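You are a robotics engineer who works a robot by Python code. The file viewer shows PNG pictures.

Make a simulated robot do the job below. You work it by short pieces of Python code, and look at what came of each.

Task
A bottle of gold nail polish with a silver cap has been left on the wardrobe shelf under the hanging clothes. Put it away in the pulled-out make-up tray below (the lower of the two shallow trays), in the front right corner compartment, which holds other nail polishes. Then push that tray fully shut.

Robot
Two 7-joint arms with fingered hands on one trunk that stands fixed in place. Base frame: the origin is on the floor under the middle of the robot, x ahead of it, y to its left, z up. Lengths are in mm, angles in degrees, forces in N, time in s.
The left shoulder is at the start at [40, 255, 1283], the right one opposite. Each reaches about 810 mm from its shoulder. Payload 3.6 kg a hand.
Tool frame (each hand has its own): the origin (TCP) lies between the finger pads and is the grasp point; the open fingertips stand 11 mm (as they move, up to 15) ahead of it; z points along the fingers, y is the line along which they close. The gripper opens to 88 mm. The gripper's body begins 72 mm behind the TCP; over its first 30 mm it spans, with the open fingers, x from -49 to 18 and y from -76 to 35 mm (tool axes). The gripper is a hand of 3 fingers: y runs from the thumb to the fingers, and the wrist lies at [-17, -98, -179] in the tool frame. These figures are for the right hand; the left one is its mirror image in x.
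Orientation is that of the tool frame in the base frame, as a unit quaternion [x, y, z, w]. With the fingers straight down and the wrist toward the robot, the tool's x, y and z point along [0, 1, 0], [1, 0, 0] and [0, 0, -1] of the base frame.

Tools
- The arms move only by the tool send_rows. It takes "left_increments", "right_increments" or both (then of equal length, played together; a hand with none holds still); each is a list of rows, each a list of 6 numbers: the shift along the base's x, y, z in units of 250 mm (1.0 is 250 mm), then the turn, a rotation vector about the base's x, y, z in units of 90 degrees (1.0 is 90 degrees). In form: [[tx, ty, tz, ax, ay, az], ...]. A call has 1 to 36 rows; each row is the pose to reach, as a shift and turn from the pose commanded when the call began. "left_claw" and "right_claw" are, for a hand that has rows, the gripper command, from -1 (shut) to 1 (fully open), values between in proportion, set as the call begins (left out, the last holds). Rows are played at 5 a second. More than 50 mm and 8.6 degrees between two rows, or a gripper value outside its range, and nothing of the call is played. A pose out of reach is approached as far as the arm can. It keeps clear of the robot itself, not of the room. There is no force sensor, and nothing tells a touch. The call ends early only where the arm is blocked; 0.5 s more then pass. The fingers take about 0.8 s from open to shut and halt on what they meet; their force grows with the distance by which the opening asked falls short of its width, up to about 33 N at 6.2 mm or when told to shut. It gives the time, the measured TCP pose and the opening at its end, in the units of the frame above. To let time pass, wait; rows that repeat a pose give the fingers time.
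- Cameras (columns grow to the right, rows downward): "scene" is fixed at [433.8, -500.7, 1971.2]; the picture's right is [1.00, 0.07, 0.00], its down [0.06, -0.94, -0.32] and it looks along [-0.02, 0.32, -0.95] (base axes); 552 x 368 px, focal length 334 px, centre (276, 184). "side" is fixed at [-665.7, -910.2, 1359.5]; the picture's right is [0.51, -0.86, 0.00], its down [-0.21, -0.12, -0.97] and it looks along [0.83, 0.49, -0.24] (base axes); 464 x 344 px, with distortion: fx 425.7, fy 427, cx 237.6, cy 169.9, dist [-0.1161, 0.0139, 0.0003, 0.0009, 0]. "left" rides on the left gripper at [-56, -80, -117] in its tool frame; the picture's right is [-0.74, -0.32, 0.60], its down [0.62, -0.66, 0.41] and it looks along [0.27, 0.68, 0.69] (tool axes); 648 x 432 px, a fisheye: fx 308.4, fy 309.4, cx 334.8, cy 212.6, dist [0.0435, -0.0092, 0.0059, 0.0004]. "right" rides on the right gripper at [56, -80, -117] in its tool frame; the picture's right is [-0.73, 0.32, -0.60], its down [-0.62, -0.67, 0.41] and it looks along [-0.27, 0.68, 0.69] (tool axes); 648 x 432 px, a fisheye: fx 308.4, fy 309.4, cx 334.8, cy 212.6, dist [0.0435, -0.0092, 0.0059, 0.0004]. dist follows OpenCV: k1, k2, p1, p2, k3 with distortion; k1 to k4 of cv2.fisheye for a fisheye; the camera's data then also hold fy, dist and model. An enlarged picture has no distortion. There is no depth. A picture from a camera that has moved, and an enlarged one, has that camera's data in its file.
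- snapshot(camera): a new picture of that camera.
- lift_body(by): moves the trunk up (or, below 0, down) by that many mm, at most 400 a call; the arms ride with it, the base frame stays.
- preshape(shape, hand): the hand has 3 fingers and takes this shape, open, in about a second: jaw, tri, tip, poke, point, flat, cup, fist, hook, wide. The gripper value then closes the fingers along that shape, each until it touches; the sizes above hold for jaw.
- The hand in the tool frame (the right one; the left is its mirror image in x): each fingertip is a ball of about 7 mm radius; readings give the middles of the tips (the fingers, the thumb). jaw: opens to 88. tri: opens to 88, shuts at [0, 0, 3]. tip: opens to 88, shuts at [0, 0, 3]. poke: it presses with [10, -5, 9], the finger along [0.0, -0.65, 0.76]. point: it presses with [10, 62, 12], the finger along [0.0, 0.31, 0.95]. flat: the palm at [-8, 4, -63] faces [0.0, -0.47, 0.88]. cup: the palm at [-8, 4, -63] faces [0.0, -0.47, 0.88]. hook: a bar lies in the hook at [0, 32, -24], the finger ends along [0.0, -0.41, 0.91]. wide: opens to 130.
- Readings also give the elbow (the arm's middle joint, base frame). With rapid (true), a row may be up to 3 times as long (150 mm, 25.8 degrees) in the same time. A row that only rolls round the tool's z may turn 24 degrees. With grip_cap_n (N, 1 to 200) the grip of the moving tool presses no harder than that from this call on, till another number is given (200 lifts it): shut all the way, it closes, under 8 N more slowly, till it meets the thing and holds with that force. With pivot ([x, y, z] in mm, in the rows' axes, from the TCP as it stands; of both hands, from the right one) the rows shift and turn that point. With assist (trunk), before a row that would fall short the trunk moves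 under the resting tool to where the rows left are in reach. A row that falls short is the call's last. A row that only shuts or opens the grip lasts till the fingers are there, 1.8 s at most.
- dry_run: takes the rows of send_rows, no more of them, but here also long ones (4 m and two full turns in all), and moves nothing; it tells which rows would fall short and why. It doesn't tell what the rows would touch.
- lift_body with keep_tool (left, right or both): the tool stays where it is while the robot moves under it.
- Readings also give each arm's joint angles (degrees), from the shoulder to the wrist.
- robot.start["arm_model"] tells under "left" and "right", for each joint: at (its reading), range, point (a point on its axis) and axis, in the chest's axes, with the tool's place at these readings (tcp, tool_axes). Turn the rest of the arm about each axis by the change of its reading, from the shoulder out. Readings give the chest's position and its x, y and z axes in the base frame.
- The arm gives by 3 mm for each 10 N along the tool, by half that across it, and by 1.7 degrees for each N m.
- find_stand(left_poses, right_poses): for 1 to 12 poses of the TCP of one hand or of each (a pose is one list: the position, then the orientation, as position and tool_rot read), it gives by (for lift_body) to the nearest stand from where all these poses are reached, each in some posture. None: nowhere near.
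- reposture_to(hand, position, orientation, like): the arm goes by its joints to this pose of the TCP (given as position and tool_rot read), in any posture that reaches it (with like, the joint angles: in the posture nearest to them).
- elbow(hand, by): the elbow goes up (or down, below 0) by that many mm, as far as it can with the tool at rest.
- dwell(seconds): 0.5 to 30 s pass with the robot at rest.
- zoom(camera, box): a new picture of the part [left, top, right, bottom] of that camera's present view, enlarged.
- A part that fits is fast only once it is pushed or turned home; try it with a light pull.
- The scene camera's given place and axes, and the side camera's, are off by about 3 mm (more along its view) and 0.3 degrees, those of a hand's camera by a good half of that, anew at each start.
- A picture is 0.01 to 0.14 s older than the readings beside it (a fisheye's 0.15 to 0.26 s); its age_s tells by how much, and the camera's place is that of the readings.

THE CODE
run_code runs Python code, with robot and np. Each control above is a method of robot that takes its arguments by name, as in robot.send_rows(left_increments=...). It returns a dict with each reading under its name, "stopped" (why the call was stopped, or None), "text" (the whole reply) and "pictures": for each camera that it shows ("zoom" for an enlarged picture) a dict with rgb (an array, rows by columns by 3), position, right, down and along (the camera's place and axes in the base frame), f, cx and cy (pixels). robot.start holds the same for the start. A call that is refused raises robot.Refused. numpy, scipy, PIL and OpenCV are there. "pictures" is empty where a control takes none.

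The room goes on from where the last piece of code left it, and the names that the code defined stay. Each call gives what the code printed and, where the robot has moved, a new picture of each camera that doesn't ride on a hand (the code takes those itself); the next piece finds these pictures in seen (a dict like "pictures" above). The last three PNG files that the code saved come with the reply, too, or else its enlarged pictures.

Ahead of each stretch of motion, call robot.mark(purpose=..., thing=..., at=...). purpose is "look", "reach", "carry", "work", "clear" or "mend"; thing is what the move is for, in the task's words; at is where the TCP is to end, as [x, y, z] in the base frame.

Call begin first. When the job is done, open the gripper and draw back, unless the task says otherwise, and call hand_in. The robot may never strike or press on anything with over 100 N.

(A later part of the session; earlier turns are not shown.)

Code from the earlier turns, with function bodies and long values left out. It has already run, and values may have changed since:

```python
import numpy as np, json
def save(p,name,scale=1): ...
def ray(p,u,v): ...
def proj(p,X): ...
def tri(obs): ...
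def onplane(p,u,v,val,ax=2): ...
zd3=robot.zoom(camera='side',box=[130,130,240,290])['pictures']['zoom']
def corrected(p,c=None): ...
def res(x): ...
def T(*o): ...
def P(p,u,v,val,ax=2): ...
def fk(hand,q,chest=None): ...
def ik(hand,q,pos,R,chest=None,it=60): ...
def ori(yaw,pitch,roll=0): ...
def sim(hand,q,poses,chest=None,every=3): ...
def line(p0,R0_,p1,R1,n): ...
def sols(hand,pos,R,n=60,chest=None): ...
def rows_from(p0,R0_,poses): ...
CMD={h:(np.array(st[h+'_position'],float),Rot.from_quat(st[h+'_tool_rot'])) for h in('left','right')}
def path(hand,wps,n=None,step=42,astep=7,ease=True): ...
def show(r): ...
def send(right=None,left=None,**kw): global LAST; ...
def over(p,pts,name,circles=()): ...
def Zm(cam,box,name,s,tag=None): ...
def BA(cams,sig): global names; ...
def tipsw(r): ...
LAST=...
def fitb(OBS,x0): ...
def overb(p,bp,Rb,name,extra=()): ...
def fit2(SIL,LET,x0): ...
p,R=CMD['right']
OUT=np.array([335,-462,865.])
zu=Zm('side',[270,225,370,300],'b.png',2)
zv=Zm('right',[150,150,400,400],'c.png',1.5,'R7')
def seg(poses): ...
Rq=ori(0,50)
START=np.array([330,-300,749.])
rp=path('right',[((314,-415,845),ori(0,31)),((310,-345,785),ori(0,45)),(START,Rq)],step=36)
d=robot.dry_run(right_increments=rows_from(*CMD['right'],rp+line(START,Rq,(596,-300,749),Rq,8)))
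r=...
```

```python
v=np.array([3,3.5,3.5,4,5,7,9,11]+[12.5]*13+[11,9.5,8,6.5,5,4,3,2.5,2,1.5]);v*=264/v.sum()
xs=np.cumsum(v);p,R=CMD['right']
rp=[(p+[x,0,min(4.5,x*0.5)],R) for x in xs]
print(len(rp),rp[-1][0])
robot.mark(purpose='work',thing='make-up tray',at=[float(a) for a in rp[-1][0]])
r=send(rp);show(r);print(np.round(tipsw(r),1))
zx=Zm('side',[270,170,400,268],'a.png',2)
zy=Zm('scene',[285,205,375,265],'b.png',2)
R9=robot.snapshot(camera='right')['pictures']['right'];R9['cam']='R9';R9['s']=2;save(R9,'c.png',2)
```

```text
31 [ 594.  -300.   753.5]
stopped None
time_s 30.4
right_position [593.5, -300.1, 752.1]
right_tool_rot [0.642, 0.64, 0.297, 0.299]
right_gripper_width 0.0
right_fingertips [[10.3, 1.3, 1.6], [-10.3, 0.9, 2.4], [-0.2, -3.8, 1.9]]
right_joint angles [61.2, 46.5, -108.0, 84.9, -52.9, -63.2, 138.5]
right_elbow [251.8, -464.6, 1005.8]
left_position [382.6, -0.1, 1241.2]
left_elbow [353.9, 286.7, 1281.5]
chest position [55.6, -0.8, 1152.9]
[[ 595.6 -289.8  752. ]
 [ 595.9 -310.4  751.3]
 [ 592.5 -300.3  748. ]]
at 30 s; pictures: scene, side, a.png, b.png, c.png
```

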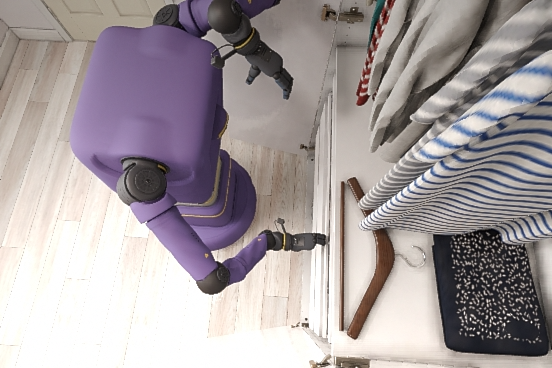

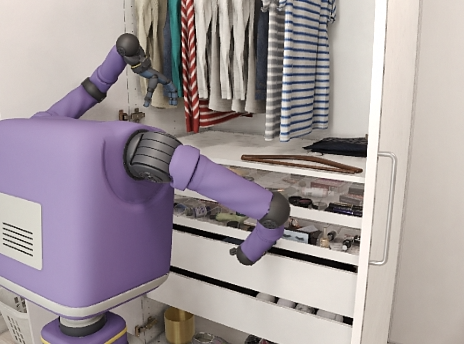

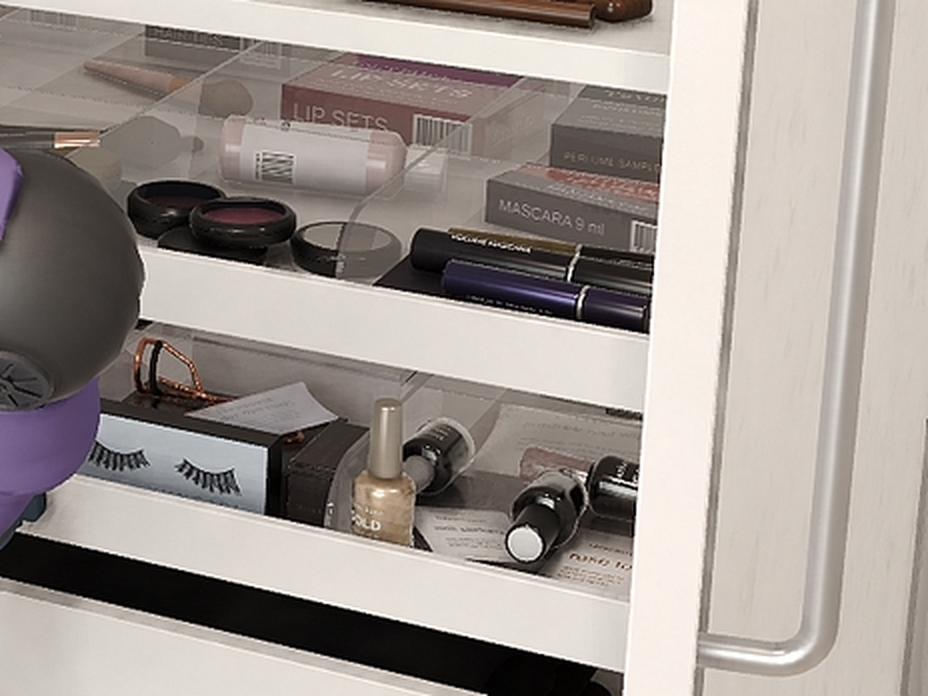

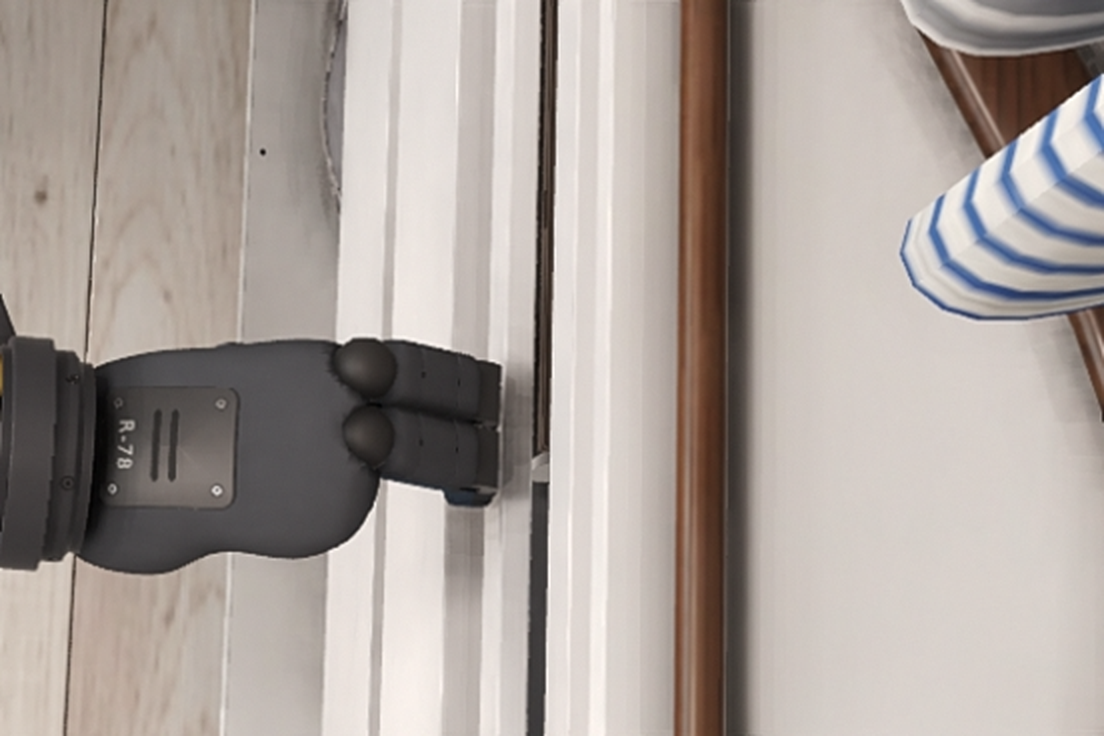

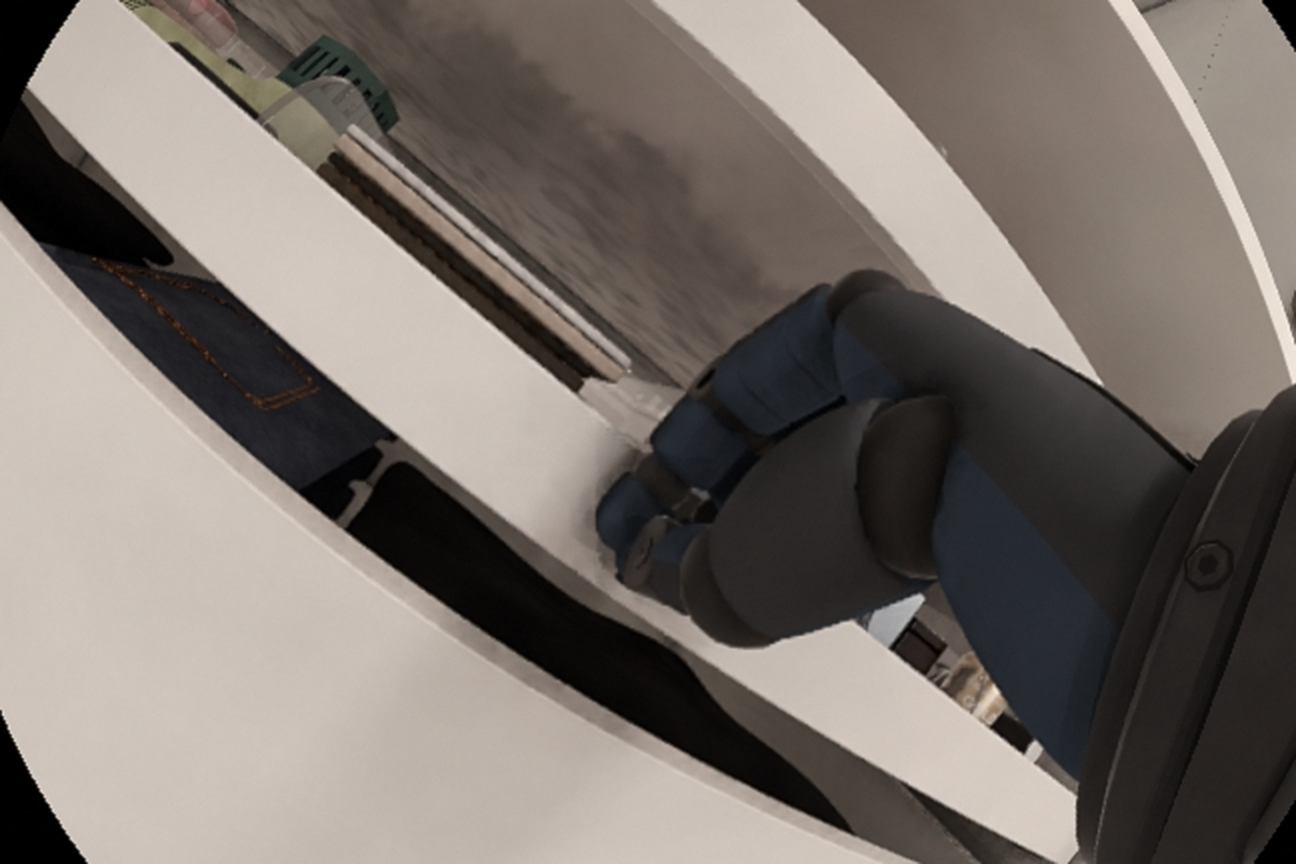

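```python
za=Zm('scene',[300,305,354,341],'a.png',2)
zb=Zm('side',[322,200,392,275],'b.png',2.5)
zc=Zm('scene',[300,70,354,106],'c.png',2)
```

```text
at 30 s; pictures: a.png, b.png, c.png
```

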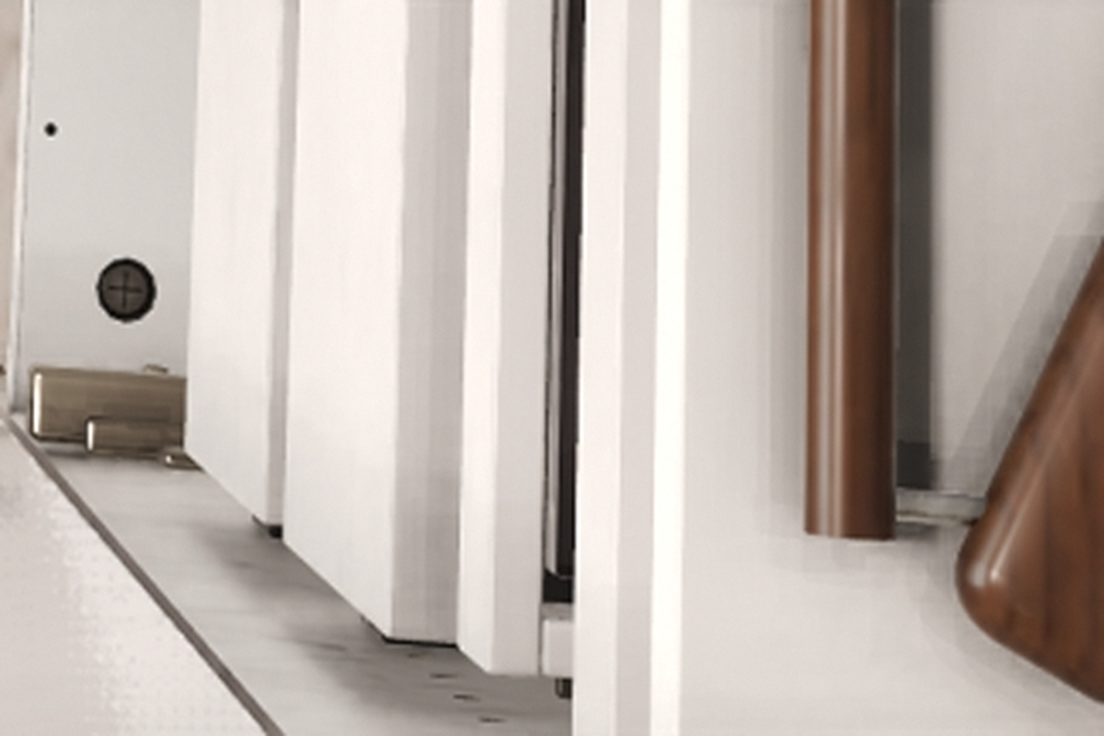

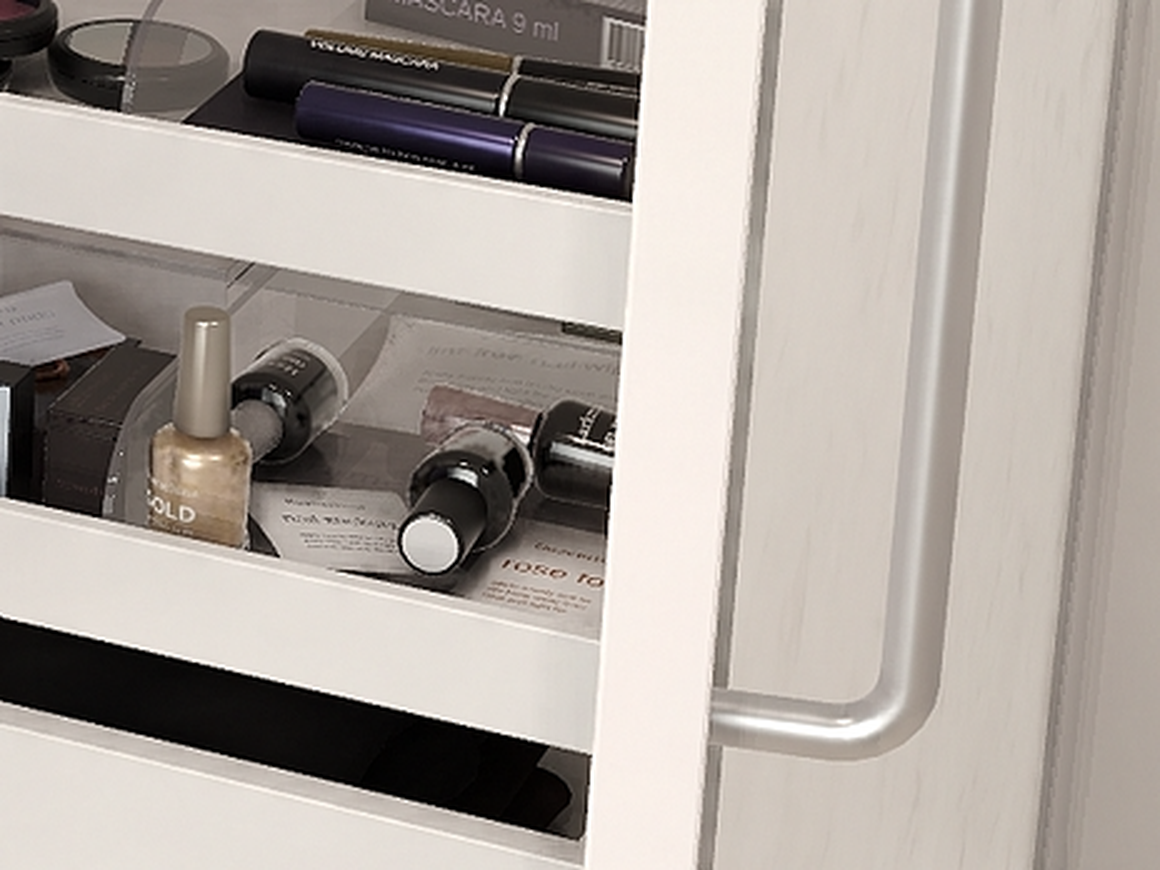

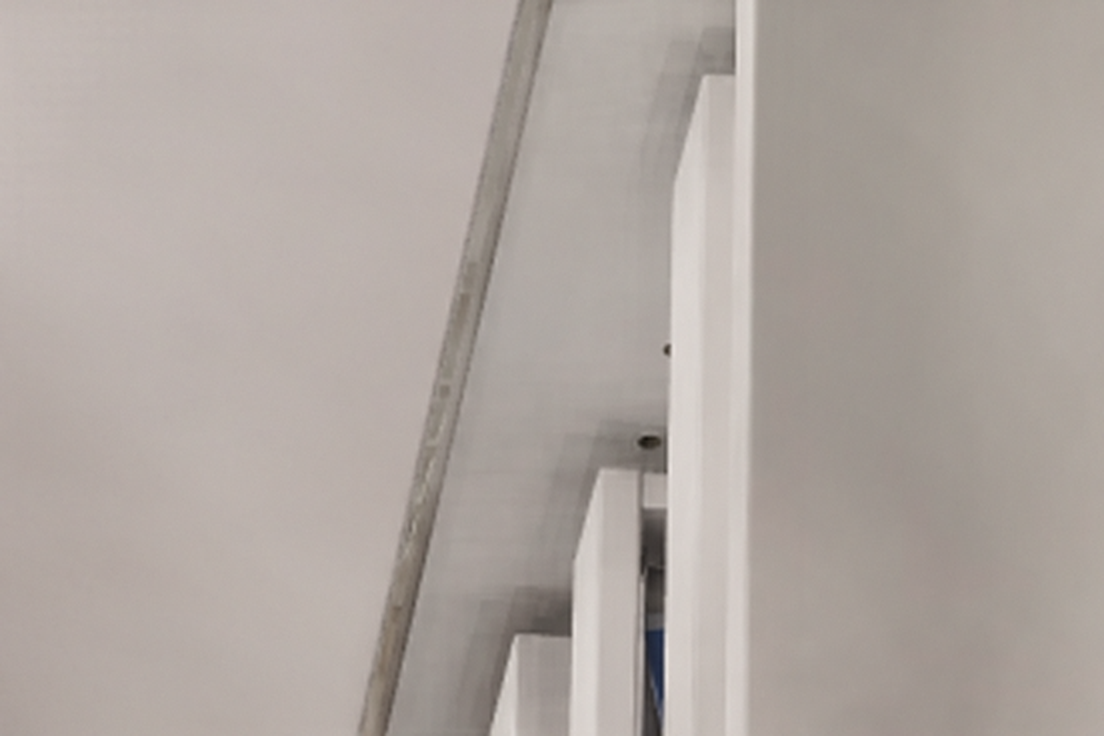

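```python
print('lower tray left top at z=769',P(zc,600,470,769),'bottom',P(zc,574,560,736.3))
yl=P(zc,600,470,769)[1]
print('same y: upper top',P(zc,704,75,yl,1),'upper bottom',P(zc,674,183,yl,1),'drawer',P(zc,514,634,yl,1))
print('lower tray right top',P(za,492,673,769),P(za,456,646,736.3))
for z in (861,864): print('upper tray bottom edge',P(za,574,600,z),'top edge',P(za,617,600,z+33))
print('drawer right',P(za,388,640,-617.8,1),P(za,283,540,-617.8,1),P(za,268,524,-617.8,1))
for x in (603,604,605): print(x,'side: upper',P(zb,300,148,x,0),P(zb,300,268,x,0),'lower',P(zb,300,572,x,0),P(zb,300,688,x,0))
```

```text
lower tray left top at z=769 [603.3 319.3 769. ] bottom [603.  319.5 736.3]
same y: upper top [603.  319.3 896.4] upper bottom [602.8 319.3 863.8] drawer [594.5 319.3 707.8]
lower tray right top [ 604.3 -617.9  769. ] [ 602.9 -617.3  736.3]
upper tray bottom edge [ 603.1 -598.3  861. ] top edge [ 604.2 -595.1  894. ]
upper tray bottom edge [ 602.6 -598.1  864. ] top edge [ 603.8 -594.8  897. ]
drawer right [ 592.5 -617.8  730. ] [ 594.2 -617.8  557. ] [ 595.  -617.8  524.2]
603 side: upper [ 603.  -515.9  899.1] [ 603.  -517.9  863.3] lower [ 603.  -523.   770.9] [ 603. -525.  735.]
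604 side: upper [ 604.  -515.6  898.7] [ 604.  -517.6  863. ] lower [ 604.  -522.7  770.5] [ 604.  -524.7  734.5]
605 side: upper [ 605.  -515.3  898.4] [ 605.  -517.2  862.6] lower [ 605.  -522.4  770. ] [ 605.  -524.3  734. ]
at 30 s; pictures: none, as the robot has not moved
```

```python
p,R=CMD['right']
END=np.array([460,-320,790.])
robot.mark(purpose='clear',thing='make-up tray',at=[float(a) for a in END])
r=send([(p+[-6,0,0],R),(p+[-24,0,0],R),(p+[-50,-3,5],R)])
r=send(path('right',[(END,ori(0,45))],step=28),right_claw=1);show(r)
za2=Zm('scene',[300,70,354,106],'a.png',2)
zb3=Zm('side',[160,120,380,285],'b.png',2.5)
zb4=Zm('right',[330,230,648,432],'c.png',1.5,'R10')
```

```text
stopped None
time_s 32.9
right_position [460.2, -318.6, 788.8]
right_tool_rot [0.655, 0.652, 0.272, 0.27]
right_gripper_width 88.0
right_fingertips [[10.1, 51.1, 3.8], [-9.8, 50.4, 3.8], [0.6, -53.0, 0.4]]
right_joint angles [58.4, 65.9, -112.6, 116.2, -55.1, -72.1, 128.8]
right_elbow [181.6, -529.3, 1049.3]
left_position [383.0, -0.1, 1240.9]
left_elbow [353.9, 286.7, 1281.5]
chest position [55.3, -1.0, 1152.9]
at 33 s; pictures: scene, side, a.png, b.png, c.png
```

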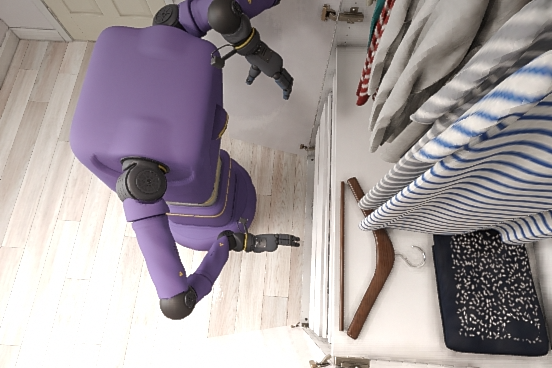

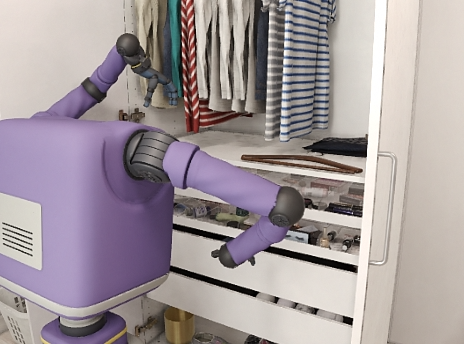

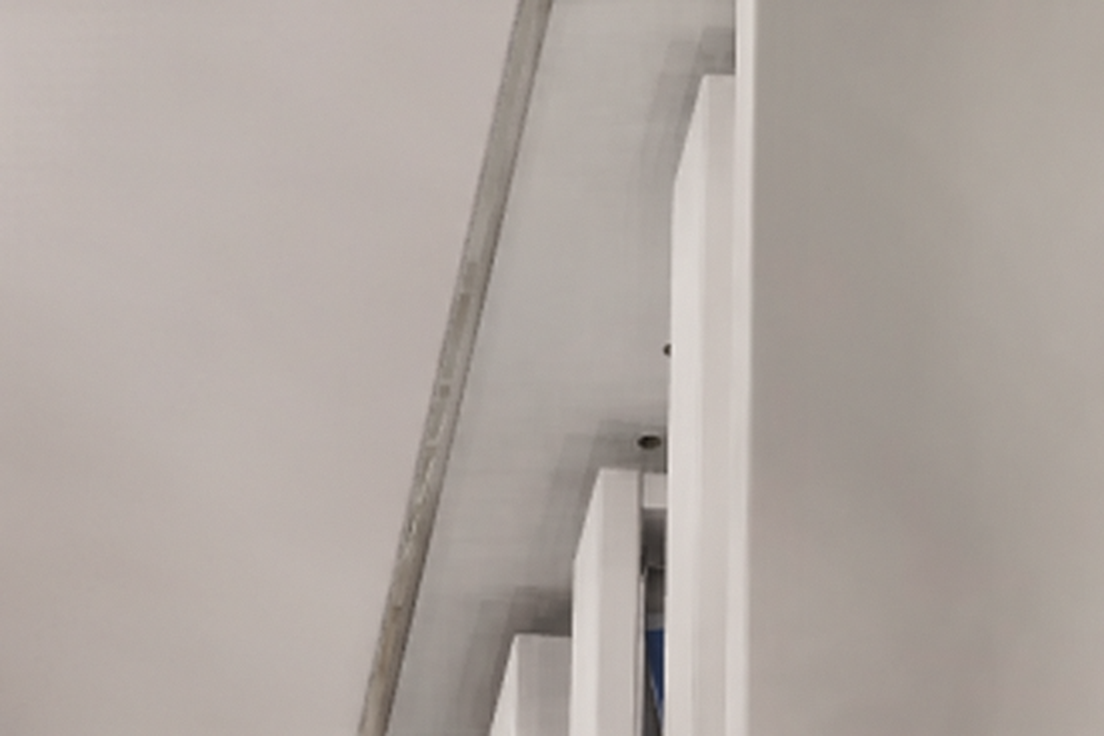

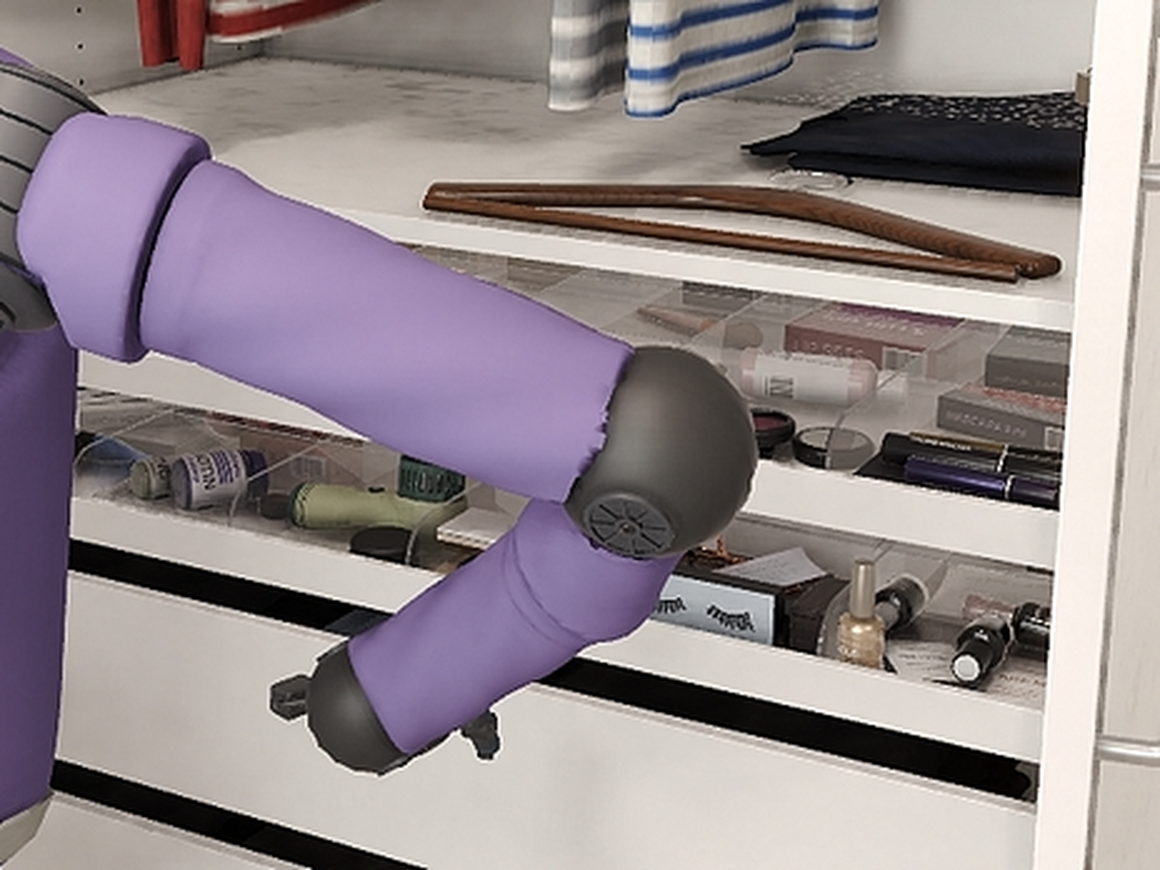

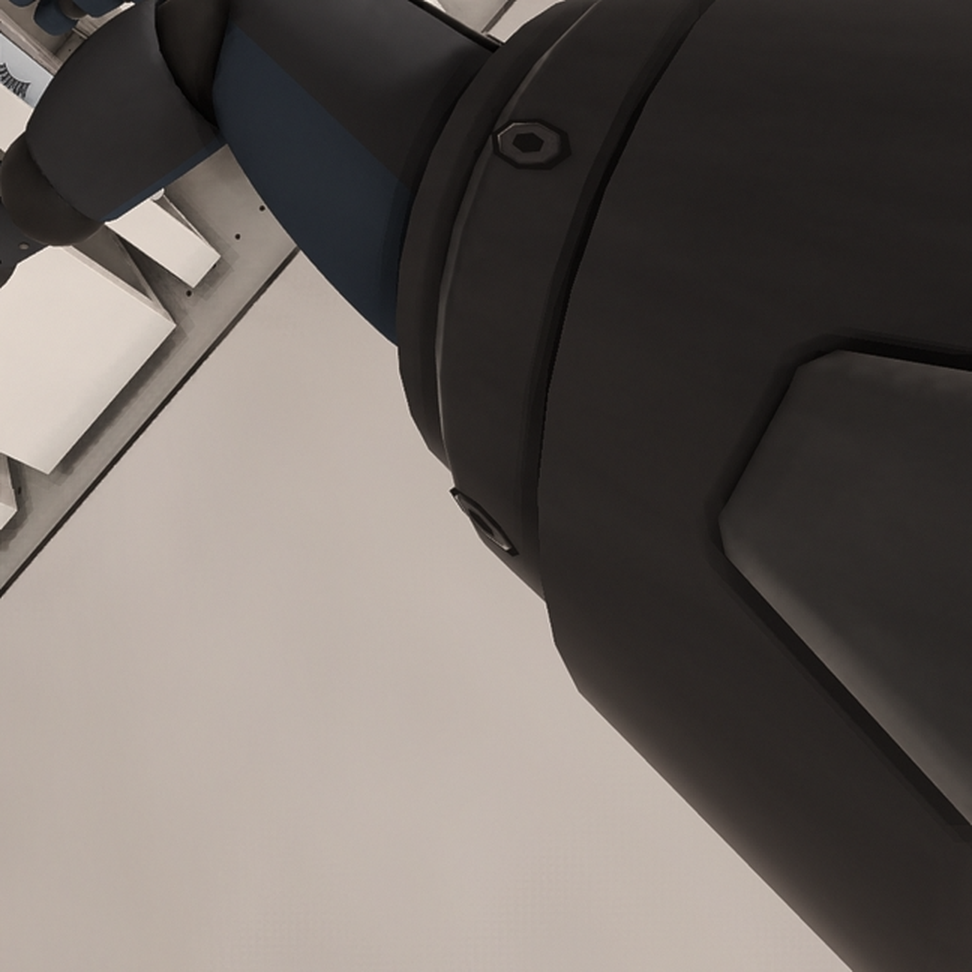

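Request:
hand_in()

```text
Handed in.
```

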